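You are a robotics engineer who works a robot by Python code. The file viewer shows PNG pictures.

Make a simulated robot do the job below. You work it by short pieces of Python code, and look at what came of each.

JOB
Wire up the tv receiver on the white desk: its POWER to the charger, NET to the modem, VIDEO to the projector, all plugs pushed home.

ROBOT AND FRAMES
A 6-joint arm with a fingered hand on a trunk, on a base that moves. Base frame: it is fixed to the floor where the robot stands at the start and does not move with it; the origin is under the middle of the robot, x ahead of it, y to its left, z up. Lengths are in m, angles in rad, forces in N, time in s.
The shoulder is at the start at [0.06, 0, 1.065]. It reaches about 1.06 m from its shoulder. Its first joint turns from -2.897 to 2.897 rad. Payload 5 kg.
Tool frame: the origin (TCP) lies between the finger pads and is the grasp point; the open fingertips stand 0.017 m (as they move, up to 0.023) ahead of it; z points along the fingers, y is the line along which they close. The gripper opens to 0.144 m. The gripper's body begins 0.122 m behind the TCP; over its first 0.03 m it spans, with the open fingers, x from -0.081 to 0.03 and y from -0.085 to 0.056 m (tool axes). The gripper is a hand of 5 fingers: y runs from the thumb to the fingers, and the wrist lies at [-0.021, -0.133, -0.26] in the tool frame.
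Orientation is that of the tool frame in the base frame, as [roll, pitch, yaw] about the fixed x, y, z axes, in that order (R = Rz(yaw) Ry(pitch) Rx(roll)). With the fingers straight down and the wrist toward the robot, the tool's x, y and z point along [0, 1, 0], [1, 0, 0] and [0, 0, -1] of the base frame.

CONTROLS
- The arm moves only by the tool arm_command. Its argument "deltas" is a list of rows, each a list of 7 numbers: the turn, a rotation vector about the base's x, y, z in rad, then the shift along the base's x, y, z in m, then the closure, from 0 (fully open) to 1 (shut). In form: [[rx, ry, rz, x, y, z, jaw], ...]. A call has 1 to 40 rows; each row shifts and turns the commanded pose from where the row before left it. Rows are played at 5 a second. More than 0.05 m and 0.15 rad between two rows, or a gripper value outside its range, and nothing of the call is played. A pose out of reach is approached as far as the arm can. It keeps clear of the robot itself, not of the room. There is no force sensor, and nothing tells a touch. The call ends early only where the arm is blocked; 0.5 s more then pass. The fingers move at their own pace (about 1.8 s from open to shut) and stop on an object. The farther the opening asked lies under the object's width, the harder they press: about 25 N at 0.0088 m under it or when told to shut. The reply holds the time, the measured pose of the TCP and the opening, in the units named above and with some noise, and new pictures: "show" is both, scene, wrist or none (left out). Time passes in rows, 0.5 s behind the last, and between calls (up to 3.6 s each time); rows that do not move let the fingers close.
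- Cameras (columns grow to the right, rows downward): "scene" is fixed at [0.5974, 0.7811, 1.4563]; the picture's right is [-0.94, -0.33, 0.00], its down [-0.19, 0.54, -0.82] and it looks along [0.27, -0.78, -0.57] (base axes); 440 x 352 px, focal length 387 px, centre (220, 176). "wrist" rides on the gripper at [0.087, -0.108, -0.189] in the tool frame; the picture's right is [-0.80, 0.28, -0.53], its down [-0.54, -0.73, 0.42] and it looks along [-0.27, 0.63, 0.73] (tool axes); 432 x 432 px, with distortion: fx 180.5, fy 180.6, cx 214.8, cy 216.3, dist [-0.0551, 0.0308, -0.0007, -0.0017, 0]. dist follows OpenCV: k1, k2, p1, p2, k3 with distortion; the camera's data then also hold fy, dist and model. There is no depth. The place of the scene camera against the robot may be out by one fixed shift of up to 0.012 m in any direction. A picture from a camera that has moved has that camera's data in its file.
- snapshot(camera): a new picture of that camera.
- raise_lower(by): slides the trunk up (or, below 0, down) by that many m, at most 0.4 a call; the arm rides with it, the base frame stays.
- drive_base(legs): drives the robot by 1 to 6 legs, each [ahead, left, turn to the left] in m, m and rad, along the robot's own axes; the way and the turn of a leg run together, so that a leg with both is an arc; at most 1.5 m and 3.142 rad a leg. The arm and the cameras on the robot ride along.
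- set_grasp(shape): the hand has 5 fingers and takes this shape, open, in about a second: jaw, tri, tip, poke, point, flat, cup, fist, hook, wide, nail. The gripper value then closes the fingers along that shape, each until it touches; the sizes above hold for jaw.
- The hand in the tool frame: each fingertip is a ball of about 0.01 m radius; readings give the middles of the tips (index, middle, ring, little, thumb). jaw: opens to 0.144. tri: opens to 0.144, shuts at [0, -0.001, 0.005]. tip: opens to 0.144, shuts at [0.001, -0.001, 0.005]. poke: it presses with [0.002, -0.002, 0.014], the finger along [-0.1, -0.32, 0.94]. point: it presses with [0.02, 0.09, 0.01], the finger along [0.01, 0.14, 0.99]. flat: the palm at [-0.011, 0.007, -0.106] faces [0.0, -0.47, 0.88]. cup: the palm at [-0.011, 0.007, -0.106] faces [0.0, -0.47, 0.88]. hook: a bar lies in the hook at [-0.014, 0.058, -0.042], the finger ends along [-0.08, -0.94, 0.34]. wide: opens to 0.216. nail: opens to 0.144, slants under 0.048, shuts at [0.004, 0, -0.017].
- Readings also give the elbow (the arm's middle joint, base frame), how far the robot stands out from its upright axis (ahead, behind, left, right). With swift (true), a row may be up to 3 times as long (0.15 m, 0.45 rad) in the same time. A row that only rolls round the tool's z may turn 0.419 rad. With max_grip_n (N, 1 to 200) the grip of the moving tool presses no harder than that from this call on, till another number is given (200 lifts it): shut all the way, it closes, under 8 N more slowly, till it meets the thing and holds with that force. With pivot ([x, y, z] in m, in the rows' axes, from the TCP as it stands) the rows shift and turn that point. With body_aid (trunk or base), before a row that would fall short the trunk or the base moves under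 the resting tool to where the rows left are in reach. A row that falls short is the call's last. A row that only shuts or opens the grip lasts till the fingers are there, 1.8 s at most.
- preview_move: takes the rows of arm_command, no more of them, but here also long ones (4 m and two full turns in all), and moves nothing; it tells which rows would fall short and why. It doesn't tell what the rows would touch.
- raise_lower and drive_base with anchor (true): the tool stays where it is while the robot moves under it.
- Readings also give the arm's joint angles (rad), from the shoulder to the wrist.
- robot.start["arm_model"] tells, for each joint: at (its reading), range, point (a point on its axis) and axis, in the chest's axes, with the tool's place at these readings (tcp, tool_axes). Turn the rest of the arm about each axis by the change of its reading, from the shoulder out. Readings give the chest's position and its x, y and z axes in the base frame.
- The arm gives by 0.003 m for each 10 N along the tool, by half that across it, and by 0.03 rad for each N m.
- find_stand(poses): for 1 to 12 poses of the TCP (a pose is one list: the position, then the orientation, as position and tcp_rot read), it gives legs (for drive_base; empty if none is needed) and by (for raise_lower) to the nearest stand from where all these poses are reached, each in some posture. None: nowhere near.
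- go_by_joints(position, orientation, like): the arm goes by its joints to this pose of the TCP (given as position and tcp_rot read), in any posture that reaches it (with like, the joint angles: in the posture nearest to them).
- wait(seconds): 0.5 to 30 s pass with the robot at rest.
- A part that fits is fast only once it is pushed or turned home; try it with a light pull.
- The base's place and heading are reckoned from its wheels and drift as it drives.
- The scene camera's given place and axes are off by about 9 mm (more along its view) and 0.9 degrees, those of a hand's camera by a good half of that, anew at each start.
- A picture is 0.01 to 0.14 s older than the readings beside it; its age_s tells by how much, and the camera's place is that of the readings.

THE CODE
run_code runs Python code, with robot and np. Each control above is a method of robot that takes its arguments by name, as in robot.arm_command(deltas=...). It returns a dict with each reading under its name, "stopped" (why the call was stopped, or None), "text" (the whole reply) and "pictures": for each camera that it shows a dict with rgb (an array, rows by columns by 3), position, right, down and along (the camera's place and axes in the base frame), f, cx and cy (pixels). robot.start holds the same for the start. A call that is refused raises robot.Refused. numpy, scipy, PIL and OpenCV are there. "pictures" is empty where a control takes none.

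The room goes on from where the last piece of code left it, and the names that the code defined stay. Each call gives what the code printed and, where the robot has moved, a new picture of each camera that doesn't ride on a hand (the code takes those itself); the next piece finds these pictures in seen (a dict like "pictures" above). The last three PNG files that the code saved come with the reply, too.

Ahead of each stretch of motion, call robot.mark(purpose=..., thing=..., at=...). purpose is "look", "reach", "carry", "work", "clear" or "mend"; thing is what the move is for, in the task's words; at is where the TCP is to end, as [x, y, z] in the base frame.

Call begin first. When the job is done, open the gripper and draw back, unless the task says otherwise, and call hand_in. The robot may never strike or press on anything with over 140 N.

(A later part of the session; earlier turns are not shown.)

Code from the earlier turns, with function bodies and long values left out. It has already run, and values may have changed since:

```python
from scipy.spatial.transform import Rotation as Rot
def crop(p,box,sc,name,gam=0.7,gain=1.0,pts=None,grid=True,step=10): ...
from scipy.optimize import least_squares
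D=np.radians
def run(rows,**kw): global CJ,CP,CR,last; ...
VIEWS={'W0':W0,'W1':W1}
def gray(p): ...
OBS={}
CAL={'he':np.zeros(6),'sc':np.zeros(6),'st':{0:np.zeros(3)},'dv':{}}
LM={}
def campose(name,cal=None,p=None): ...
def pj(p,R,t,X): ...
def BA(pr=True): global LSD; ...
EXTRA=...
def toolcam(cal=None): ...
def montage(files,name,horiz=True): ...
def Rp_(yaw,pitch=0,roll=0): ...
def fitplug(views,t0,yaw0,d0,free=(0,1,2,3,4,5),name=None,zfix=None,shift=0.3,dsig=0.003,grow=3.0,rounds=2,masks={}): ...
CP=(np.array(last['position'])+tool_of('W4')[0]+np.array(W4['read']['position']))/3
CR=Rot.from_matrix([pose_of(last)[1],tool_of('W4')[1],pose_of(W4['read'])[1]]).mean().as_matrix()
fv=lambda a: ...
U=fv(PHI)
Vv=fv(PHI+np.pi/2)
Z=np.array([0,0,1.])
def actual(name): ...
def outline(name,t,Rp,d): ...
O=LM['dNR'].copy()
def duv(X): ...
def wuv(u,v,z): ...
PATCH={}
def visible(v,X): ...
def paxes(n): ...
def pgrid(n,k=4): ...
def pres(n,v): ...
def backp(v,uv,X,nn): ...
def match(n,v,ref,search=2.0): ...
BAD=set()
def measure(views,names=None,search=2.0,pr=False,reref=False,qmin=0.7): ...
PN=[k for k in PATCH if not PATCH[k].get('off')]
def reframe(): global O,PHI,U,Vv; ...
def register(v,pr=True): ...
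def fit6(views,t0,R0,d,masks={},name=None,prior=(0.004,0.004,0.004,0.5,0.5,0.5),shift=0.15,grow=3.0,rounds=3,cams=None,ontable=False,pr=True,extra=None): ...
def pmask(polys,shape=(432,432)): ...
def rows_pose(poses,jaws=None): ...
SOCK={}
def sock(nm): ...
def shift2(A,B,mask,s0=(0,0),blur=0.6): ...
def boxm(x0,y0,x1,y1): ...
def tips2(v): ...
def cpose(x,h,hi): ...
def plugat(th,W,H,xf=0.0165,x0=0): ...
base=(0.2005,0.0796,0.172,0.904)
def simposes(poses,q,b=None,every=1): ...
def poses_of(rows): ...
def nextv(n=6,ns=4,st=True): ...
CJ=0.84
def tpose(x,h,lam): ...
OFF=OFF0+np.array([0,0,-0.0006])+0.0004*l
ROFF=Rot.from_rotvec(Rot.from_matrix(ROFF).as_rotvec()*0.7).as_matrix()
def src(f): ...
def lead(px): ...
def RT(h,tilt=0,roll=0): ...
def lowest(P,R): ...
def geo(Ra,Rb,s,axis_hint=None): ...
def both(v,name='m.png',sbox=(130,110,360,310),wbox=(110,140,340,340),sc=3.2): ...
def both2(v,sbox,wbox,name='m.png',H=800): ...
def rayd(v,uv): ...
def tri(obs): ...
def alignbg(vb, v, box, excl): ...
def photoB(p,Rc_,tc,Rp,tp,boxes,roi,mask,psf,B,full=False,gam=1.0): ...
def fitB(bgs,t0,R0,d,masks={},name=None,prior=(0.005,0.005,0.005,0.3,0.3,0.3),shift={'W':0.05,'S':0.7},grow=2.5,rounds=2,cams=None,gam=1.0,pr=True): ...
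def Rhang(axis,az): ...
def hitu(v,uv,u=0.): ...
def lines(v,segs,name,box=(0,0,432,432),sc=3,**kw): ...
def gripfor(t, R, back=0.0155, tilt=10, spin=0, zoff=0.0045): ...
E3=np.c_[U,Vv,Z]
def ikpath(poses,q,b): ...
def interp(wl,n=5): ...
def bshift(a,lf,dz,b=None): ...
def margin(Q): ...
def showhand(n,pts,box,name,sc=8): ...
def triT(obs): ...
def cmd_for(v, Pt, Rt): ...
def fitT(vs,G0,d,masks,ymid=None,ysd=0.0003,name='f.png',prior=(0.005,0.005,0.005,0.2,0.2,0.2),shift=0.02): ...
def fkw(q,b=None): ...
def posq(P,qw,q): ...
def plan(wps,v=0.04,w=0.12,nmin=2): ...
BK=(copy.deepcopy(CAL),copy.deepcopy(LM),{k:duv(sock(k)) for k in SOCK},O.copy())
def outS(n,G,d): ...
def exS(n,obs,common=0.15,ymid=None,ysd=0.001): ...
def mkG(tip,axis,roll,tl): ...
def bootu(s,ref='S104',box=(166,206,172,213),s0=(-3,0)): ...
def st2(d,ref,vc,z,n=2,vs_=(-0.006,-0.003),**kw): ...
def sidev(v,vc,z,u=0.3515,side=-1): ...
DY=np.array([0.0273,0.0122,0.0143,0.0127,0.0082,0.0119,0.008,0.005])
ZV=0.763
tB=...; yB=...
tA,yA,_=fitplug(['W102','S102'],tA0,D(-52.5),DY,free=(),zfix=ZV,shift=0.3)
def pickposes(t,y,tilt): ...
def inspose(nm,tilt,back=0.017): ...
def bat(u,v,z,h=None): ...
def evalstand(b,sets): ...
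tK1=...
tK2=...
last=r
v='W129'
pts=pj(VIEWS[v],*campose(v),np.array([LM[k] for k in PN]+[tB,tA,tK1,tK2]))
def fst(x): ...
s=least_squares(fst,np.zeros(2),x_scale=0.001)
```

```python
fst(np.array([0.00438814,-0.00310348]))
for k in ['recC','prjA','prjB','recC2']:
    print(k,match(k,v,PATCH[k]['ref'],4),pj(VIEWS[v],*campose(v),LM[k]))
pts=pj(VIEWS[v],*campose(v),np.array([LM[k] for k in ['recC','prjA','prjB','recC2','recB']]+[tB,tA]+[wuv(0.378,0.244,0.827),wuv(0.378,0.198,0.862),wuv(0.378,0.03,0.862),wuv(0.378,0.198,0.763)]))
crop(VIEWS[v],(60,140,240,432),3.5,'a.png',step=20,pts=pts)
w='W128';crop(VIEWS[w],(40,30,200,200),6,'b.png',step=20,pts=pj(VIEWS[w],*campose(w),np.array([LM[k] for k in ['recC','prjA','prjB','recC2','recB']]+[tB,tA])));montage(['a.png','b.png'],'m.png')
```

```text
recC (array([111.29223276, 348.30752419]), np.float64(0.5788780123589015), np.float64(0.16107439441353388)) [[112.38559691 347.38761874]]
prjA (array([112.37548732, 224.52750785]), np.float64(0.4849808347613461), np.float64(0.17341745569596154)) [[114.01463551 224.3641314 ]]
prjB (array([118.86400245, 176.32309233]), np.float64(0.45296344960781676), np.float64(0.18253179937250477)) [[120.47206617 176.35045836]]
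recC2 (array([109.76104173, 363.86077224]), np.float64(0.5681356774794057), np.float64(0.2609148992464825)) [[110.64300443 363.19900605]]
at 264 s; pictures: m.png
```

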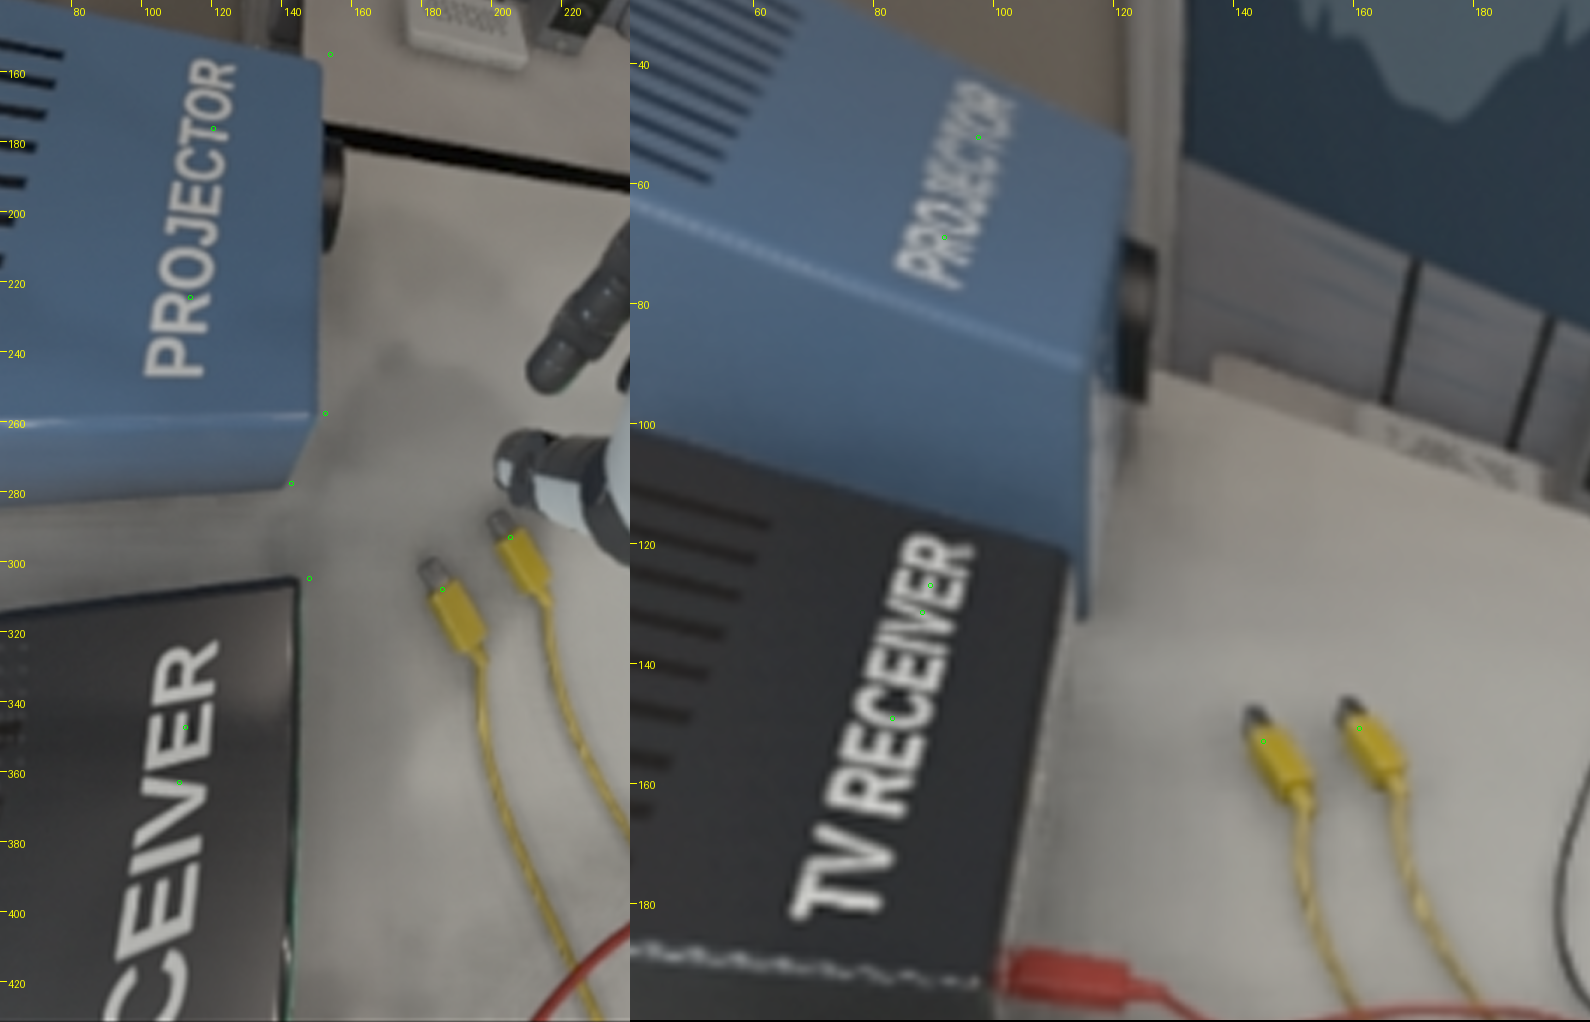

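```python
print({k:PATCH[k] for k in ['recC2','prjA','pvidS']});print(src(paxes));print(src(backp));print(EXTRA,[src(e)[:400] for e in EXTRA]);print({k:duv(LM[k]).round(4) for k in ['recB','recC','recC2','prjA','prjB','prjV','modT','modV']})
```

```text
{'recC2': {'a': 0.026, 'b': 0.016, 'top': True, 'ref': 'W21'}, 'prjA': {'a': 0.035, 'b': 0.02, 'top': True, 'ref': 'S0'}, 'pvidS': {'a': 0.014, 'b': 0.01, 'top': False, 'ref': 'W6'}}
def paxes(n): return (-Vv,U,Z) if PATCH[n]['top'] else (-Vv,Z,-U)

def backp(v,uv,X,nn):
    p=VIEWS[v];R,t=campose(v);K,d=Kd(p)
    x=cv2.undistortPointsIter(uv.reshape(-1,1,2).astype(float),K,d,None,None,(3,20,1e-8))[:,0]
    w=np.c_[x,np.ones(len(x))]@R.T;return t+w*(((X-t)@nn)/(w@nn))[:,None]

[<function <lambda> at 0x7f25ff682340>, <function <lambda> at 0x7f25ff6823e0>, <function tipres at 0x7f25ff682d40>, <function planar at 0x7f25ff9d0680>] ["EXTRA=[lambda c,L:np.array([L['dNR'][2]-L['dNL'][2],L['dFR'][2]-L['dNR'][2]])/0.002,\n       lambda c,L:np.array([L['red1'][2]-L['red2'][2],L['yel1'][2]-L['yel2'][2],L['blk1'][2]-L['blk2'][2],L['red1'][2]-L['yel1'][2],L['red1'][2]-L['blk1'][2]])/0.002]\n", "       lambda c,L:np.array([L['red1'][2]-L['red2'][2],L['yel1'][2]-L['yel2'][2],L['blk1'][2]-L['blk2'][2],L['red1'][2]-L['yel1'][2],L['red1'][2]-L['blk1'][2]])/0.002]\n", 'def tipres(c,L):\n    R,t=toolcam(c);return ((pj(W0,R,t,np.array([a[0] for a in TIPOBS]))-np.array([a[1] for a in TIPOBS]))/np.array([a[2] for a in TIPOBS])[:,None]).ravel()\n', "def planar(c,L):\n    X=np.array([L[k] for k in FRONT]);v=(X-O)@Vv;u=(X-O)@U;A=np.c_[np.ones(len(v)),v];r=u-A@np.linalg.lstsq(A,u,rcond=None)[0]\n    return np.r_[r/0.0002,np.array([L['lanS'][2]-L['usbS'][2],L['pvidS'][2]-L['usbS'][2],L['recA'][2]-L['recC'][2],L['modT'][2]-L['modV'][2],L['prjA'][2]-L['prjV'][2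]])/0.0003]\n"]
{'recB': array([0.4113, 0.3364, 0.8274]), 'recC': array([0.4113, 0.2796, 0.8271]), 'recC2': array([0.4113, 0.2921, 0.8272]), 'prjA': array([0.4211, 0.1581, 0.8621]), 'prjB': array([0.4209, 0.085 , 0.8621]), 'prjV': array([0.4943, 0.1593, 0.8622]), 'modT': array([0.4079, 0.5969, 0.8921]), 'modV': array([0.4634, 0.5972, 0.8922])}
at 264 s; pictures: none, as the robot has not moved
```

```python
v='W129';measure([v],names=['recC','prjA','prjB','recC2'],search=3,qmin=0.4)
for k in ['recC','prjA','prjB','recC2']: OBS[k][v]=(*OBS[k][v][:2],0.4)
BA(False)
NEW={'recD':(0.4113,0.272,0.8272,0.016,0.015),'recE':(0.4113,0.312,0.8272,0.018,0.015),'prjC':(0.421,0.165,0.8621,0.018,0.013),'prjD':(0.421,0.115,0.8621,0.02,0.013),'prjE':(0.421,0.07,0.8621,0.018,0.013),'prjF':(0.468,0.155,0.8622,0.022,0.012),'prjG':(0.468,0.085,0.8622,0.022,0.012)}
for k,a in NEW.items():
    LM[k]=wuv(*a[:3]);PATCH[k]={'a':a[3],'b':a[4],'top':True,'ref':v};OBS[k]={v:(*pj(VIEWS[v],*campose(v),LM[k])[0],0.08)}
vs=['W102','W103','W104','W128','W121','W120','W21','W22','W27','W28','W44','W59','W14','W15','W16','W5','W6','W7','S0']
measure(vs,names=list(NEW),search=2,pr=True,qmin=0.7)
PN=PN+list(NEW)
EXTRA.append(lambda c,L:np.array([L[k][2]-L['recC'][2] for k in ('recD','recE')]+[L[k][2]-L['prjA'][2] for k in ('prjC','prjD','prjE','prjF','prjG')])/0.0002)
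BA(False);reframe();print(CAL['st'],CAL['dv'][v]*1000,CAL['dv']['W128']*1000)
print({k:((duv(sock(k))-BK[2][k])*1000).round(2) for k in SOCK},O-BK[3])
for w in vs+[v]:
    n=[k for k in OBS if w in OBS[k]];res=np.array([pj(VIEWS[w],*campose(w),LM[k])[0]-np.array(OBS[k][w][:2]) for k in n]);print(w,len(n),np.sqrt((res**2).mean()).round(2),end='; ')
tB,yB,dB=fitplug(['W129','W102','W103','W128'],tB,yB,DY,free=(0,1,2,3),zfix=ZV,shift=0.2,dsig=0.001,name='a.png',masks={'W103':pmask([[(229,218),(236,206),(250,206),(250,230),(229,230)]])});print(duv(tB))
tA,yA,dA=fitplug(['W129','W102','W128'],tA,yA,DY,free=(0,1,2,3),zfix=ZV,shift=0.2,dsig=0.001,name='b.png');print(duv(tA))
```

```text
recD W129 ['W102 q0.99 s0.08', 'W103 q0.98 s0.08', 'W104 q0.98 s0.09', 'W128 q0.98 s0.08', 'W121 q0.96 s0.09', 'W120 q0.97 s0.09', 'W21 q0.94 s0.12', 'W22 q0.96 s0.10', 'W27 q0.97 s0.09', 'W28 q0.99 s0.08', 'W44 q0.98 s0.09', 'W59 q0.97 s0.09', 'W14 q0.87 s0.18', 'W15 q0.97 s0.10', 'W16 q0.97 s0.10', 'W5 q0.95 s0.12', 'W6 q0.94 s0.13', 'W7 q0.93 s0.13', 'S0 q0.92 s0.16']
recE W129 ['W103 q0.99 s0.08', 'W104 q0.98 s0.08', 'W128 q0.98 s0.08', 'W121 q0.98 s0.09', 'W120 q0.97 s0.09', 'W21 q0.95 s0.10', 'W22 q0.98 s0.09', 'W27 q0.98 s0.08', 'W28 q0.99 s0.08', 'W44 q0.98 s0.08', 'W59 q0.98 s0.08', 'W14 q0.89 s0.16', 'W15 q0.94 s0.11', 'W16 q0.96 s0.10', 'W5 q0.88 s0.15', 'W6 q0.89 s0.14', 'W7 q0.93 s0.12', 'S0 q0.94 s0.16']
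prjC W129 ['W103 q0.98 s0.09', 'W104 q0.94 s0.13', 'W128 q0.96 s0.10', 'W121 q0.91 s0.18', 'W120 q0.94 s0.14', 'W21 q0.91 s0.25', 'W22 q0.91 s0.24', 'W27 q0.96 s0.10', 'W28 q0.98 s0.08', 'W44 q0.98 s0.09', 'W59 q0.92 s0.12', 'W14 q0.91 s0.15', 'W16 q0.96 s0.11', 'W5 q0.93 s0.12', 'S0 q0.90 s0.16']
prjD W129 ['W102 q0.99 s0.08', 'W103 q0.98 s0.09', 'W104 q0.94 s0.13', 'W128 q0.94 s0.12', 'W121 q0.94 s0.21', 'W120 q0.96 s0.12', 'W27 q0.93 s0.12', 'W28 q0.98 s0.08', 'W44 q0.97 s0.09', 'W59 q0.92 s0.12', 'W5 q0.93 s0.12', 'S0 q0.84 s0.17']
prjE W129 ['W103 q0.96 s0.10', 'W104 q0.93 s0.20', 'W128 q0.94 s0.11', 'W121 q0.95 s0.20', 'W120 q0.95 s0.15', 'W27 q0.95 s0.13', 'W28 q0.98 s0.09', 'W44 q0.96 s0.10', 'W59 q0.91 s0.16', 'S0 q0.90 s0.17']
prjF W129 ['W103 q0.97 s0.10', 'W104 q0.90 s0.14', 'W128 q0.97 s0.10', 'W121 q0.87 s0.15', 'W120 q0.92 s0.13', 'W21 q0.76 s0.22', 'W22 q0.72 s0.26', 'W27 q0.96 s0.12', 'W28 q0.98 s0.10', 'W44 q0.98 s0.10', 'W59 q0.93 s0.12', 'W14 q0.94 s0.15', 'W16 q0.93 s0.14', 'W5 q0.96 s0.12', 'W6 q0.94 s0.14', 'W7 q0.94 s0.14', 'S0 q0.91 s0.20']
prjG W129 ['W103 q0.97 s0.10', 'W104 q0.81 s0.18', 'W128 q0.98 s0.10', 'W121 q0.84 s0.17', 'W120 q0.93 s0.12', 'W27 q0.91 s0.14', 'W28 q0.99 s0.09', 'W44 q0.98 s0.09', 'W59 q0.92 s0.13', 'W5 q0.94 s0.14', 'S0 q0.92 s0.20']
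{0: array([-0.00171889, -0.00319471,  0.00517519]), 2: array([ 0.00002008,  0.00058227, -0.00117467]), 3: array([ 0.00086637,  0.00020797, -0.00459073]), 4: array([ 0.0032874 ,  0.00219507, -0.00998684])} [ 0.16347429 -0.1885709  -0.70122988  0.0492273   0.03424013  0.34173227] [-1.16378542 -1.61594295 -0.35637928  0.46899211 -1.09431182 -0.29849445]
{'lan': array([-0.  ,  0.06, -0.14]), 'usb': array([-0.  , -0.01, -0.14]), 'pow': array([-0.  , -0.03, -0.14]), 'net': array([-0.  , -0.03, -0.13]), 'vid': array([-0.  , -0.02, -0.14]), 'pvid': array([-0.  ,  0.06, -0.14])} [-0.00060674  0.00042398  0.        ]
W102 7 0.04; W103 16 0.04; W104 17 0.35; W128 20 0.13; W121 18 0.34; W120 18 0.04; W21 20 0.1; W22 14 0.44; W27 22 0.06; W28 12 0.03; W44 22 0.07; W59 18 0.03; W14 21 0.05; W15 14 0.05; W16 20 0.04; W5 27 0.06; W6 19 0.05; W7 18 0.06; S0 38 0.2; W129 11 0.1; front [ 0.989  -0.0344  0.7691] yaw -53.2 dims mm [27.6 12.7 12.1 12.   8.2 11.9  8.   5. ] bottom 0.763 shifts [[0.22, 0.02], [0.42, -0.13], [-0.05, 0.07], [-0.08, -0.04]] cost 490.6 sd [0.18 0.21 1.01 0.07 0.17 0.13 0.28 0.16]
[0.31397117 0.24901203 0.76905894]
front [ 0.9572 -0.0591  0.7683] yaw -53.8 dims mm [27.5 13.  10.6 12.6  8.2 11.9  8.   5. ] bottom 0.763 shifts [[0.12, 0.18], [0.21, -0.23], [-0.02, -0.05]] cost 409.2 sd [0.22 0.25 1.01 0.09 0.22 0.16 0.3  0.24]
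[0.27819685 0.23051382 0.76830258]
at 264 s; pictures: a.png, b.png
```

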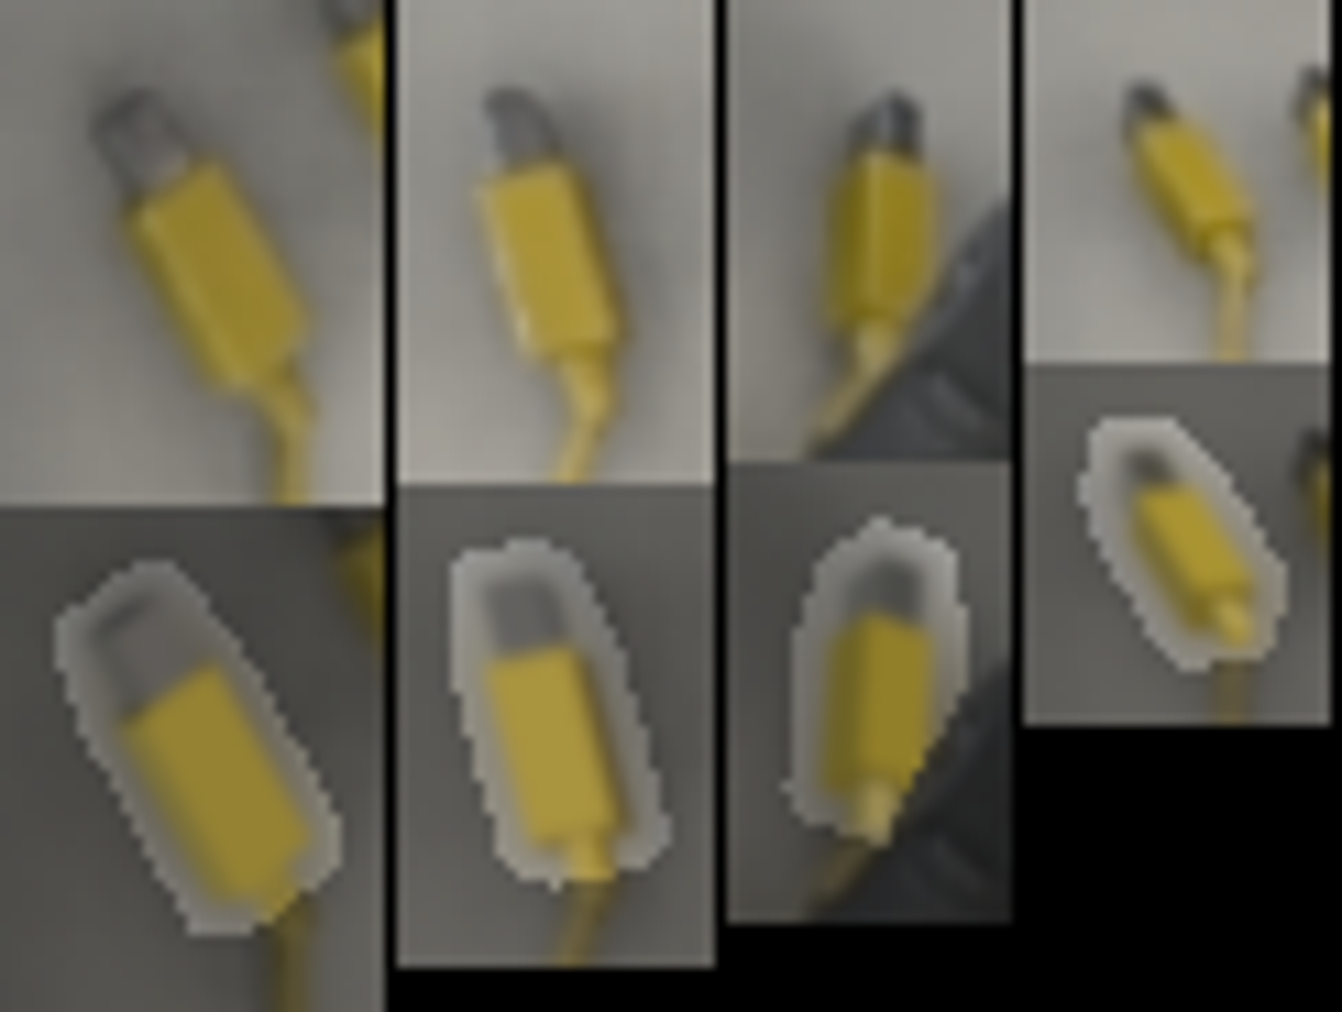

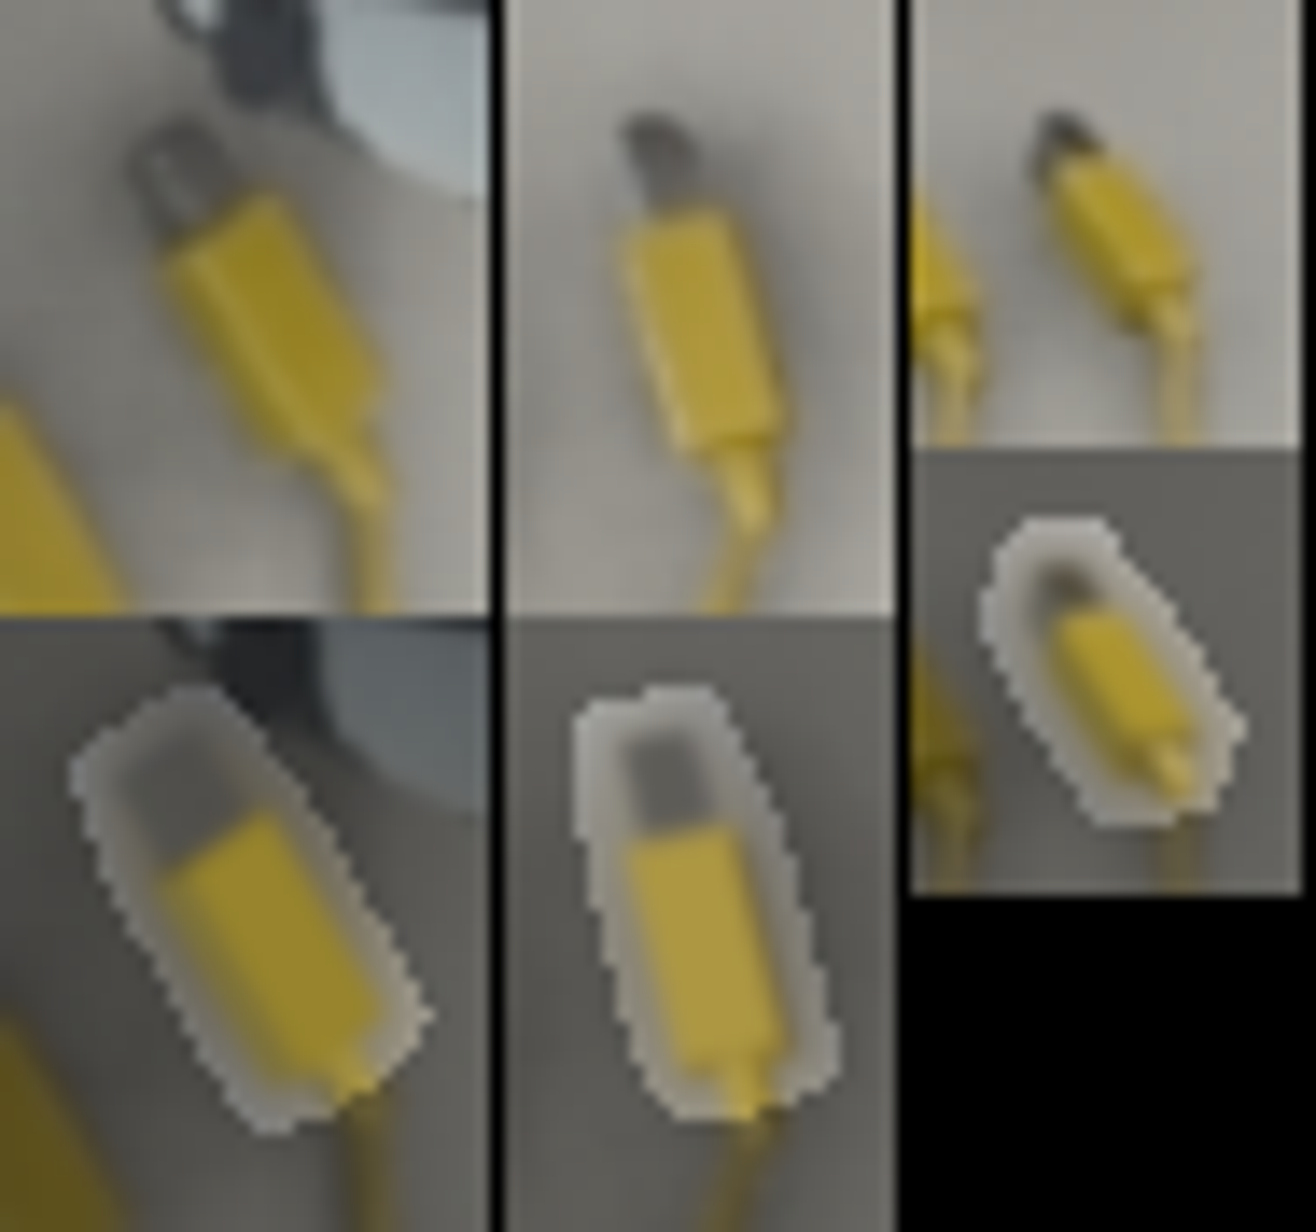

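```python
def prune(th=0.6):
    for k in OBS:
        if k not in PATCH: continue
        for w in list(OBS[k]):
            if w!=PATCH[k]['ref'] and w[0]=='W':
                e=np.linalg.norm(pj(VIEWS[w],*campose(w),LM[k])[0]-np.array(OBS[k][w][:2]))
                if e>th: print('drop',k,w,round(e,2));OBS[k].pop(w);BAD.add((k,w)) if isinstance(BAD,set) else BAD.append((k,w))
prune();BA(False);reframe()
m3={'W103':pmask([[(229,218),(236,206),(250,206),(250,230),(229,230)]])}
for free in [(0,1,2,3),()]:
    tB,yB,dB=fitplug(['W129','W102','W103','W128','W21','S129'],tB,yB,DY,free=free,shift=0.15,dsig=0.001,masks=m3);print(duv(tB),'top',tB[2]+dB[2]/2)
    tA,yA,dA=fitplug(['W129','W102','W128','S129'],tA,yA,DY,free=free,shift=0.15,dsig=0.001);print(duv(tA),'top',tA[2]+dA[2]/2)
```

```text
drop usbS W128 0.79
drop chgT W17 0.64
drop chgV W4 1.79
drop prjF W22 2.35
drop prjG W104 2.02
drop prjG W121 1.98
front [ 0.989  -0.0345  0.7689] yaw -53.3 dims mm [27.7 12.7 12.4 11.9  8.2 11.9  8.   5. ] bottom 0.7627 shifts [[0.21, 0.06], [0.37, -0.09], [-0.06, 0.04], [-0.09, -0.06], [-0.12, -0.18], [-0.07, 0.03]] cost 673.0 sd [0.13 0.18 0.25 0.06 0.15 0.11 0.27 0.16]
[0.31393565 0.24887102 0.76887953] top 0.7750758467516262
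front [ 0.9573 -0.0591  0.7684] yaw -54.0 dims mm [27.6 12.8 12.8 12.6  8.2 11.9  8.   5. ] bottom 0.762 shifts [[0.05, 0.17], [0.29, -0.12], [-0.06, -0.02], [-0.11, -0.02]] cost 464.4 sd [0.17 0.22 0.37 0.08 0.2  0.15 0.37 0.22]
[0.27826371 0.23045309 0.76840328] top 0.7748265727584853
front [ 0.9888 -0.0342  0.7684] yaw -53.4 dims mm [27.3 12.2 14.3 12.7  8.2 11.9  8.   5. ] bottom 0.7613 shifts [[0.23, 0.04], [0.41, -0.1], [-0.06, 0.07], [-0.06, -0.05], [-0.11, -0.18], [-0.06, 0.05]] cost 713.6 sd [0.13 0.17 0.24 0.06]
[0.31375204 0.24914372 0.76844692] top 0.7755969170843864
front [ 0.9572 -0.0591  0.768 ] yaw -54.0 dims mm [27.3 12.2 14.3 12.7  8.2 11.9  8.   5. ] bottom 0.7609 shifts [[0.05, 0.16], [0.28, -0.1], [-0.07, -0.03], [-0.16, -0.03]] cost 472.8 sd [0.16 0.21 0.35 0.08]
[0.27817062 0.23045219 0.76804535] top 0.7751953490698296
at 264 s; pictures: none, as the robot has not moved
```

```python
print(last['fingertips'],last['opening'],CJ)
A_=gray(VIEWS['W84']);B_=gray(VIEWS['W129'])
print('thumb',shift2(A_,B_,boxm(211,270,229,281),(-0.5,1.5)),'index',shift2(A_,B_,boxm(208,238,226,251),(1,-1.5)))
print('W99 thumb',shift2(A_,gray(VIEWS['W99']),boxm(211,270,229,281),(-0.5,2.5)),VIEWS['W99']['read']['fingertips'][4])
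J_=np.array([pj(VIEWS['W84'],*toolcam(),np.array([0,-0.017,0.004])+d*0.001)[0]-pj(VIEWS['W84'],*toolcam(),np.array([0,-0.017,0.004]))[0] for d in np.eye(3)]);print(J_.round(2))
def rollpath3(W,H,a0,rho,Dd,r=9.6,press=1.6,ths=np.arange(0,90.1,2)):
    # rho(theta): hand roll in deg (thumb above index); returns theta,s,bx,bh,cx,ch,hi,gap,alpha,beta
    out=[];r0=rho(0)
    for t in ths:
        th=D(t);rel_=th-D(a0)-D(r0-rho(t));s=np.clip(r*rel_,0,W);a=th-(rel_-s/r)
        c=np.array([-s*np.cos(th)+H*np.sin(th),s*np.sin(th)+H*np.cos(th)]);b=c+r*np.array([np.sin(a),np.cos(a)]);cm=b-press*c/np.linalg.norm(c)
        p=b+Dd*np.array([-np.cos(D(rho(t))),-np.sin(D(rho(t)))]);q=np.array([p[0]*np.cos(th)-p[1]*np.sin(th),p[0]*np.sin(th)+p[1]*np.cos(th)])
        gap=np.linalg.norm(q-np.clip(q,[-W,0],[0,H]))-9.2;be=np.degrees(np.arctan2(*c))
        out.append((t,s,b[0],b[1],cm[0],cm[1],cm[1]-Dd*np.sin(D(rho(t))),p[0],gap,np.degrees(a)-be,be))
    return np.array(out)
np.set_printoptions(suppress=True,linewidth=170)
print('theta s bx bh cx ch hi ix gap alpha beta')
print(rollpath3(12.4,14.2,12,lambda t:np.interp(t,[0,15,45,70,90],[2,2,7,7,0]),35.5)[::3].round(1))
print(rollpath3(10.2,15.5,0,lambda t:np.interp(t,[0,30,48,70,90],[20,20,17,10,0]),35.2)[::5].round(1))
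```

```text
[[0.0011, 0.0182, 0.0058], [-0.0123, -0.0054, -0.0673], [-0.0352, -0.0107, -0.0791], [-0.0521, -0.0121, -0.0884], [0.0008, -0.0192, 0.0042]] 0.0154 0.89
thumb (array([-0.38,  2.13]), np.float64(0.986)) index (array([ 0.63, -1.85]), np.float64(0.884))
W99 thumb (array([-0.47,  3.39]), np.float64(0.972)) [0.0004, -0.021, 0.0036]
[[-0.66 -0.37]
 [ 0.24 -0.73]
 [-0.42  0.17]]
theta s bx bh cx ch hi ix gap alpha beta
[[  0.    0.    2.   23.6   2.   22.   20.8 -33.5  13.4  12.    0. ]
 [  6.    0.    3.5  23.5   3.3  21.9  20.7 -32.   13.    6.    6. ]
 [ 12.    0.    4.9  23.3   4.6  21.7  20.5 -30.5  12.9   0.   12. ]
 [ 18.    1.1   6.3  23.    5.9  21.4  19.9 -29.1  12.7   4.4  13.6]
 [ 24.    2.3   7.6  22.7   7.2  21.1  18.9 -27.8  12.2   9.1  14.9]
 [ 30.    3.4   8.9  22.3   8.5  20.8  18.  -26.5  11.1  13.6  16.4]
 [ 36.    4.6  10.3  22.    9.8  20.4  17.  -25.1   9.6  18.   18. ]
 [ 42.    5.8  11.6  21.6  11.1  20.   16.  -23.6   7.9  22.2  19.8]
 [ 48.    6.9  13.1  21.   12.5  19.5  15.2 -22.1   6.5  25.8  22.2]
 [ 54.    7.9  14.6  20.4  13.9  18.9  14.6 -20.6   5.4  29.   25. ]
 [ 60.    8.9  16.2  19.6  15.4  18.2  13.9 -19.1   4.4  32.   28. ]
 [ 66.    9.9  17.7  18.7  16.9  17.3  13.  -17.5   3.6  34.8  31.2]
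 [ 72.   10.8  19.3  17.6  18.4  16.3  12.4 -16.    3.1  37.2  34.8]
 [ 78.   11.4  20.9  16.1  19.9  14.9  12.3 -14.5   2.8  38.8  39.2]
 [ 84.   12.1  22.4  14.5  21.3  13.3  12.  -13.1   2.6  40.4  43.6]
 [ 90.   12.4  23.8  12.7  22.6  11.7  11.7 -11.7   2.5  39.1  48.9]]
[[  0.    0.    0.   25.1   0.   23.5  11.5 -33.1  13.7   0.    0. ]
 [ 10.    1.7   2.7  25.    2.6  23.4  11.4 -30.4  12.8   6.2   3.8]
 [ 20.    3.4   5.4  24.7   5.2  23.1  11.1 -27.6  10.9  12.2   7.8]
 [ 30.    5.    8.2  24.3   7.9  22.7  10.6 -24.9   8.4  18.   12. ]
 [ 40.    6.4  11.2  23.4  10.7  21.8  10.8 -22.2   6.3  22.5  17.5]
 [ 50.    7.8  14.2  22.1  13.6  20.6  10.7 -19.5   4.5  26.6  23.4]
 [ 60.    8.9  17.3  20.3  16.5  18.9  10.9 -17.    3.2  29.9  30.1]
 [ 70.   10.1  20.1  18.   19.2  16.8  10.6 -14.5   2.1  33.   37. ]
 [ 80.   10.2  22.8  15.1  21.6  14.   10.9 -12.3   1.5  29.2  46.7]
 [ 90.   10.2  25.   11.7  23.6  10.8  10.8 -10.2   1.1  24.2  56.7]]
at 264 s; pictures: none, as the robot has not moved
```

```python
ZT=0.7612;WY,HY=12.4,14.2;DY=np.array([0.0275,0.0124,0.0142,0.0123,0.0082,0.0119,0.008,0.005])
yaw=D(-53.4);l=fv(yaw+np.pi/2);TILT=D(5);JR=0.905
TI=np.array([0.001,0.0171,0.0058]);TT=np.array([0.0003,-0.0183,0.0042])
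piv=tB-fv(yaw)*0.017+l*WY/2000;piv[2]=ZT
def setoff(v):
    global OFF,ROFF
    Pa,Ra=actual(v);OFF=Pa-CP;ROFF=Ra@CR.T;print('OFF',(OFF@E3*1000).round(1),Rot.from_matrix(ROFF).as_rotvec().round(4))
E3=np.c_[U,Vv,Z];setoff('W129')
P1,R1=cpose(2.9,34,32.2)
rows=plan([((CP+P1)/2+Z*0.012,geo(CR,R1,0.65),0.89),(P1+Z*0.008,R1,JR),(P1,R1,JR,0.006)],v=0.025,w=0.11);print(len(rows));simposes(poses_of(rows),np.array(last['joint angles']),every=4)
robot.mark(purpose='reach',thing='network lead plug for NET',at=P1.tolist())
run(rows)
v=nextv(10,10);CAL['dv'][v]=CAL['dv']['W129'].copy();register(v);print(v,tips2(v));setoff(v)
FB=(tB,Rp_(yaw));FA=(tA,Rp_(yA))
crop(VIEWS[v],(165,215,245,295),10,'a.png',gam=0.6,step=5,pts=np.vstack([outline(v,*FB,DY),outline(v,*FA,DY)]));crop(VIEWS['S'+v[1:]],(165,160,215,210),16,'b.png',gam=0.6,step=5);montage(['a.png','b.png'],'m.png')
crop(VIEWS[v],(0,0,432,432),2.3,'w.png',step=20)
```

```text
OFF [ 1.  -8.9  1.5] [ 0.0016  0.     -0.0078]
9
   [0.301 0.212 0.872] [ 0.21  0.51  0.    1.32 -1.19  1.75  1.52] 0.0
   [0.299 0.243 0.843] [ 0.18  0.69  0.    1.11 -1.27  2.14  1.62] 0.0
   [0.297 0.27  0.798] [ 0.16  0.78  0.    1.06 -1.23  2.23  1.76] 0.0
t 265.8 stop None pos [ 0.9698 -0.0184  0.7986] err mm [ 1.6 -1.4  0.8] rot err [-0.0008  0.002   0.0006] open 0.0143
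  idx [0.0012, 0.0168, 0.0059] thumb [0.0008, -0.0192, 0.0042] q [0.166, 0.778, 0.0, 1.059, -1.234, 2.236, 1.749] chest [0.308, 0.0761, 0.9032]
W130 n 1 rms 0.001 dv [ 0.6 -0.  -0.1  0.   0.4  0.1] TCP [ 0.971  -0.0246  0.7985] vs cmd [ 2.8 -7.6  0.7] [ 0.0007  0.0002 -0.0074]
W130 [[0.2, -31.8, 31.4], [-0.7, 3.6, 33.2]]
OFF [ 1.4 -8.   0.7] [ 0.0007  0.0002 -0.0074]
at 266 s; pictures: scene, m.png, w.png
```

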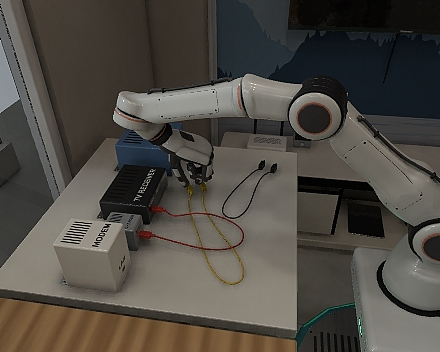

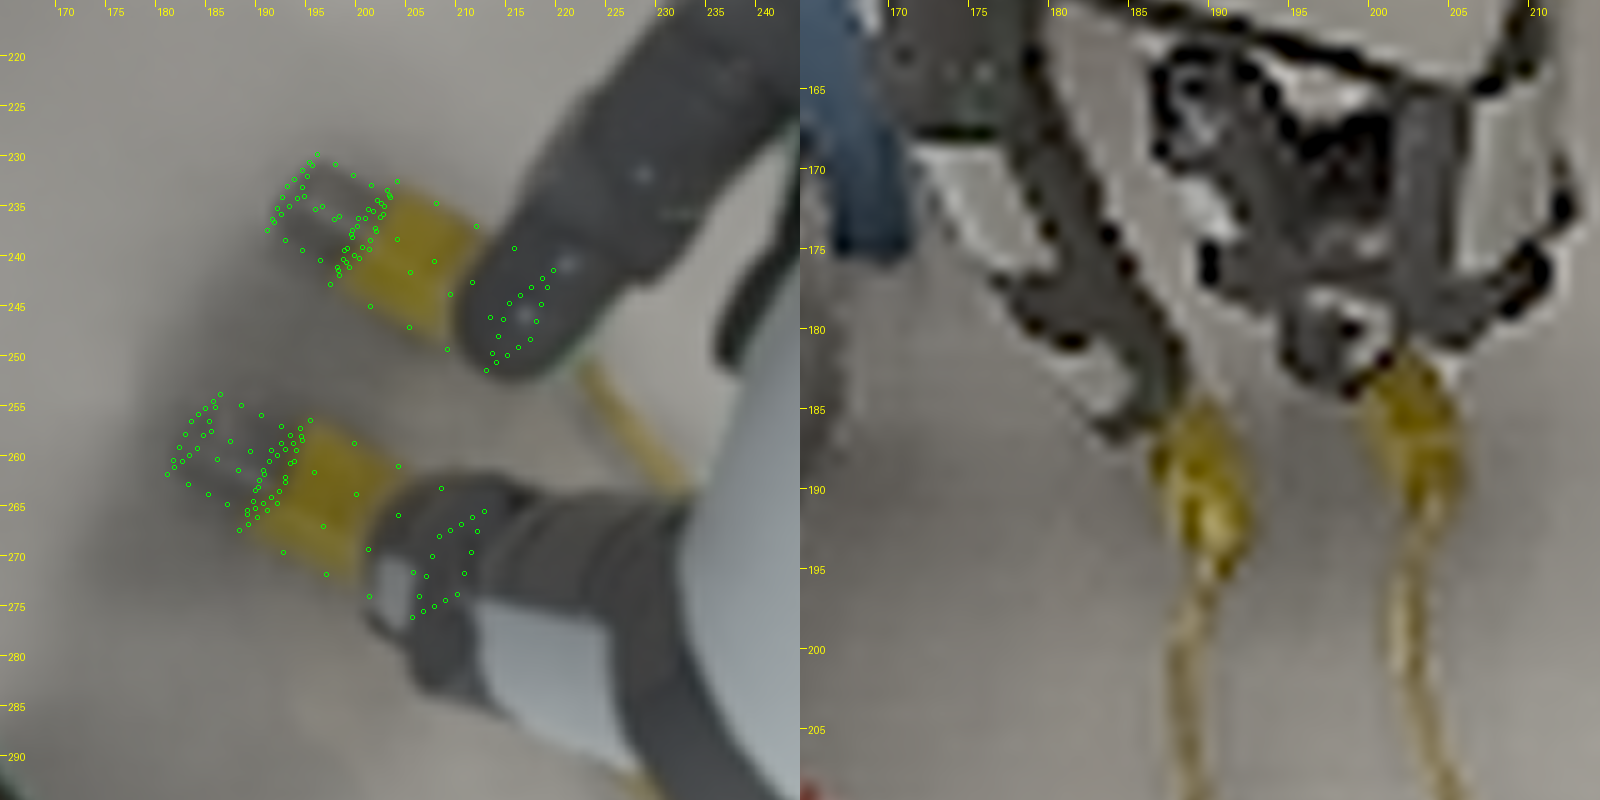

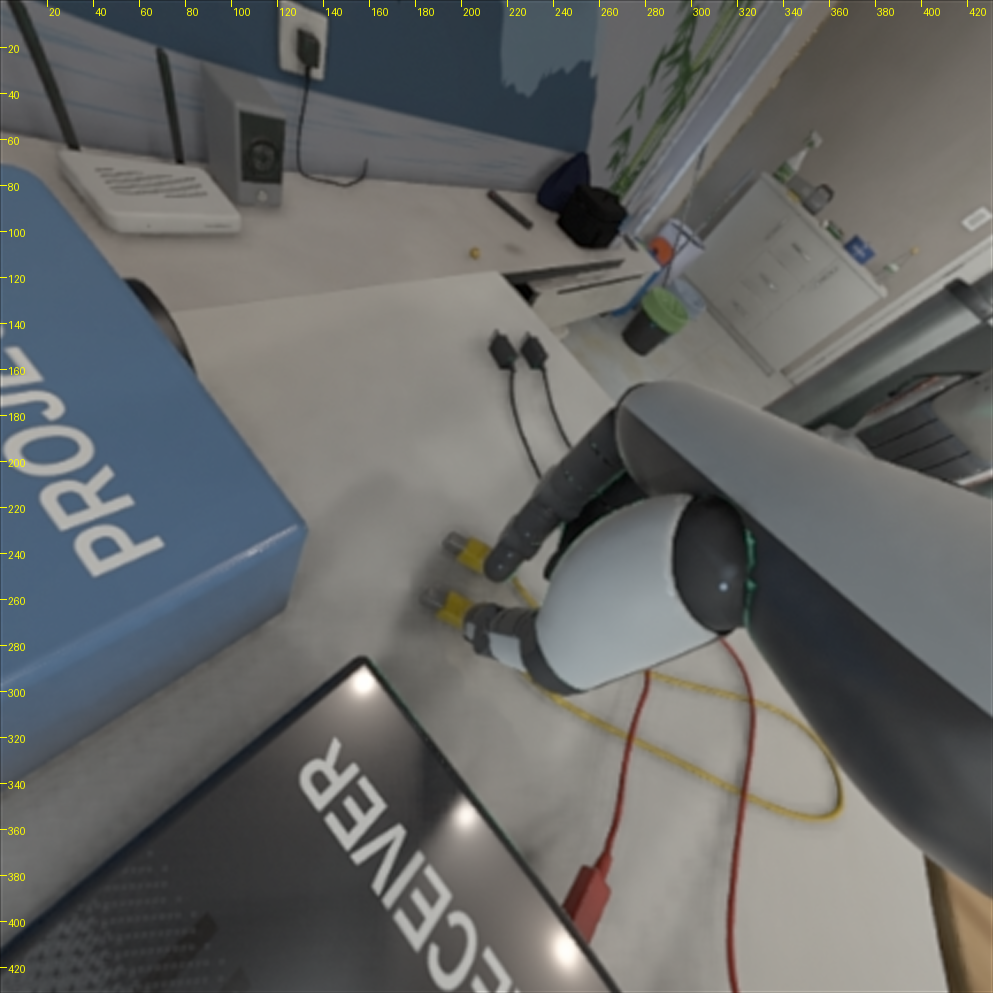

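```python
v='W130'
for k in ['recC','recC2','recD','recE','prjC','prjD','prjA']: print(k,visible(v,pgrid(k)),round(float(pres(k,v)),2),match(k,v,PATCH[k]['ref'],2))
NEW2={'recF':(0.4113,0.264,0.8272,0.009,0.013),'recG':(0.4113,0.286,0.8272,0.010,0.013),'recH':(0.4113,0.31,0.8272,0.010,0.013),'prjH':(0.421,0.172,0.8621,0.009,0.011),'prjI':(0.421,0.152,0.8621,0.009,0.011),'prjJ':(0.421,0.133,0.8621,0.008,0.011)}
for k,a in NEW2.items():
    LM[k]=wuv(a[0],a[1],LM['recD' if k[0]=='r' else 'prjC'][2]);PATCH[k]={'a':a[3],'b':a[4],'top':True,'ref':'W129'};OBS[k]={'W129':(*pj(VIEWS['W129'],*campose('W129'),LM[k])[0],0.08)}
measure(['W102','W103','W128','W28','W44','W120','W130'],names=list(NEW2),search=2,pr=True,qmin=0.8)
PN=PN+list(NEW2)
EXTRA.append(lambda c,L:np.array([L[k][2]-L['recD' if k[0]=='r' else 'prjC'][2] for k in NEW2])/0.0002)
register(v);print(tips2(v));setoff(v)
mY=pmask([[(199.5,280),(199.5,270),(202,264),(207,260),(215,260),(240,262),(240,300),(199,300)],[(208,245),(211,237),(216,228),(240,228),(240,255),(210,255)]])
for F in (FB,FA):
    t,R,c=fit6([v],*F,DY,masks={v:mY},shift=0.02,prior=(0.003,0.003,0.0001,0.01,0.01,0.05));print(((t-F[0])@np.c_[fv(yaw),l,Z]*1000).round(2))
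```

```text
recC True 1.31 (array([153.78652286, 351.14997527]), np.float64(0.5221212850657451), np.float64(0.1584944624023987))
recC2 True 1.3 (array([163.93139241, 364.81182729]), np.float64(0.49944013971569345), np.float64(0.2608844278183613))
recD True 1.31 (array([147.61321298, 342.61115768]), np.float64(0.959441189949835), np.float64(0.08451418277835322))
recE False 1.28 (array([180.40853941, 387.89224518]), np.float64(0.9463735542584385), np.float64(0.0857878369566847))
prjC False 1.42 (array([ 40.16180194, 216.98023498]), np.float64(0.943991327576237), np.float64(0.08887095347953637))
prjD False 1.22 (array([ -6.88099421, 155.32055577]), np.float64(0.21670946809642355), np.float64(0.3212496072400886))
prjA False 1.39 (array([ 33.08719683, 208.11719075]), np.float64(0.3500246073650616), np.float64(0.23449856808993777))
recF W129 ['W102 q0.99 s0.08', 'W103 q0.98 s0.09', 'W128 q0.98 s0.09', 'W28 q0.99 s0.08', 'W44 q0.98 s0.09', 'W120 q0.98 s0.10', 'W130 q0.97 s0.09']
recG W129 ['W102 q0.99 s0.08', 'W103 q0.99 s0.08', 'W128 q0.99 s0.08', 'W28 q0.99 s0.08', 'W44 q0.98 s0.09', 'W120 q0.98 s0.09', 'W130 q0.98 s0.08']
recH W129 ['W102 q0.99 s0.08', 'W103 q0.99 s0.08', 'W128 q0.98 s0.09', 'W28 q0.99 s0.08', 'W44 q0.98 s0.09', 'W120 q0.98 s0.09', 'W130 q0.96 s0.09']
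prjH W129 ['W103 q0.98 s0.09', 'W128 q0.96 s0.11', 'W28 q0.98 s0.09', 'W44 q0.97 s0.09', 'W120 q0.93 s0.19', 'W130 q0.95 s0.10']
prjI W129 ['W102 q0.99 s0.08', 'W103 q0.98 s0.09', 'W128 q0.95 s0.12', 'W28 q0.99 s0.09', 'W44 q0.98 s0.09', 'W120 q0.95 s0.14']
prjJ W129 ['W102 q0.99 s0.09', 'W103 q0.98 s0.10', 'W128 q0.94 s0.13', 'W28 q0.98 s0.09', 'W44 q0.97 s0.11', 'W120 q0.93 s0.16']
W130 n 5 rms 0.011 dv [ 0.7 -0.   0.3  0.1  0.3  0.9] TCP [ 0.9711 -0.0248  0.7993] vs cmd [ 2.9 -7.8  1.5] [ 0.0007  0.0002 -0.0068]
[[0.4, -31.8, 32.3], [-0.5, 3.5, 34.1]]
OFF [ 1.4 -8.2  1.5] [ 0.0007  0.0002 -0.0068]
front [ 0.9887 -0.0347  0.7684] roll -0.1 pitch-up 0.0 yaw -51.8 shifts [[-0.0, -0.0]] cost 45.0 sd mm [0.3  0.26 0.1 ] deg [0.6 0.6 1.2]
[ 0.28 -0.38 -0.  ]
front [ 0.9569 -0.0589  0.768 ] roll -0.2 pitch-up -0.2 yaw -51.0 shifts [[-0.0, -0.0]] cost 53.9 sd mm [0.3  0.27 0.1 ] deg [0.6 0.6 1. ]
[-0.36 -0.16 -0.05]
at 266 s; pictures: none, as the robot has not moved
```

```python
piv=piv-l*0.0002
RP=rollpath3(WY,HY,17,lambda t:np.interp(t,[0,60,90],[3,3,0]),35.5,r=9.8,press=1.7);print(RP[::3].round(1))
def rp3(t): return [np.interp(t,RP[:,0],RP[:,k]) for k in (4,5,6)]
a=rp3(0);pts=[(a[0],30.5,28.7),(a[0],26.5,24.7),(a[0],23.8,22),(a[0],a[1]+0.3,a[2]+0.3)]+[rp3(t) for t in (4,12,21,30,39,47,55,62,69,76,82,88)]
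xe=rp3(88)[0];pts+=[(xe+0.3,11.2,11.2),(xe+0.4,10.4,10.5)]
print(np.array(pts).round(1).tolist())
poses=[cpose(*p) for p in pts];Q,E=ikpath(poses,np.array(last['joint angles']),base);print(margin(Q),E.max())
robot.mark(purpose='work',thing='network lead plug, laid flat',at=poses[-1][0].tolist())
run(rows_pose(poses))
v=nextv(8,8);CAL['dv'][v]=CAL['dv']['W130'].copy();register(v);print(v,tips2(v))
F=plugat(90,WY/1000,HY/1000,xf=0.017)
crop(VIEWS[v],(180,232,235,287),14,'a.png',gam=0.55,step=5,pts=outline(v,*F,DY));crop(VIEWS['S'+v[1:]],(170,168,210,208),19.25,'b.png',gam=0.6,step=5);montage(['a.png','b.png'],'m.png')
```

```text
[[  0.    0.    2.9  23.6   2.9  21.9  20.  -32.6  12.3  17.    0. ]
 [  6.    0.    4.3  23.5   4.2  21.8  19.9 -31.1  12.   11.    6. ]
 [ 12.    0.    5.8  23.3   5.5  21.6  19.7 -29.6  11.8   5.   12. ]
 [ 18.    0.2   7.3  22.9   6.7  21.3  19.4 -28.2  11.7   0.7  17.3]
 [ 24.    1.2   8.7  22.4   8.1  20.8  18.9 -26.8  11.2   4.8  19.2]
 [ 30.    2.2  10.1  21.9   9.5  20.3  18.5 -25.4  10.4   8.9  21.1]
 [ 36.    3.2  11.5  21.3  10.8  19.8  17.9 -24.    9.2  12.9  23.1]
 [ 42.    4.3  12.9  20.7  12.2  19.2  17.3 -22.6   7.8  16.8  25.2]
 [ 48.    5.3  14.3  20.   13.5  18.5  16.6 -21.2   6.5  20.5  27.5]
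 [ 54.    6.3  15.7  19.2  14.8  17.8  15.9 -19.8   5.3  24.   30. ]
 [ 60.    7.4  17.1  18.4  16.2  16.9  15.1 -18.3   4.2  27.4  32.6]
 [ 66.    8.3  18.6  17.3  17.6  15.9  14.5 -16.9   3.5  30.2  35.8]
 [ 72.    9.2  20.   16.2  18.9  14.8  13.7 -15.5   2.9  32.9  39.1]
 [ 78.   10.1  21.4  14.9  20.2  13.6  12.9 -14.1   2.5  35.5  42.5]
 [ 84.   11.   22.7  13.5  21.5  12.3  11.9 -12.8   2.3  37.9  46.1]
 [ 90.   12.   24.   12.   22.7  10.9  10.9 -11.5   2.3  40.1  49.9]]
[[2.9, 30.5, 28.7], [2.9, 26.5, 24.7], [2.9, 23.8, 22.0], [2.9, 22.2, 20.3], [3.7, 21.8, 20.0], [5.5, 21.6, 19.7], [7.4, 21.0, 19.2], [9.5, 20.3, 18.5], [11.5, 19.5, 17.6], [13.3, 18.6, 16.7], [15.1, 17.6, 15.8], [16.7, 16.6, 14.9], [18.2, 15.4, 14.1], [19.8, 14.1, 13.2], [21.1, 12.8, 12.3], [22.3, 11.4, 11.2], [22.6, 11.2, 11.2], [22.7, 10.4, 10.5]]
[2.7  1.15 0.88 1.54 0.51 1.21] 1.2026283694679979e-08
t 269.6 stop None pos [ 0.9852 -0.0057  0.7795] err mm [1.3 0.3 4.4] rot err [ 0.0015 -0.0038  0.0035] open 0.0142
  idx [0.0012, 0.0168, 0.0059] thumb [-0.0002, -0.0176, 0.0031] q [0.14, 0.89, 0.0, 0.934, -1.319, 2.337, 1.691] chest [0.3079, 0.0762, 0.9032]
W131 n 7 rms 0.012 dv [ 0.7  0.8  0.5 -0.5 -0.2  0.1] TCP [ 0.9859 -0.0135  0.7788] vs cmd [ 2.  -7.5  3.7] [ 0.0022 -0.0064 -0.0046]
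W131 [[0.2, -13.3, 12.6], [-0.8, 22.1, 12.7]]
at 270 s; pictures: scene, m.png
```

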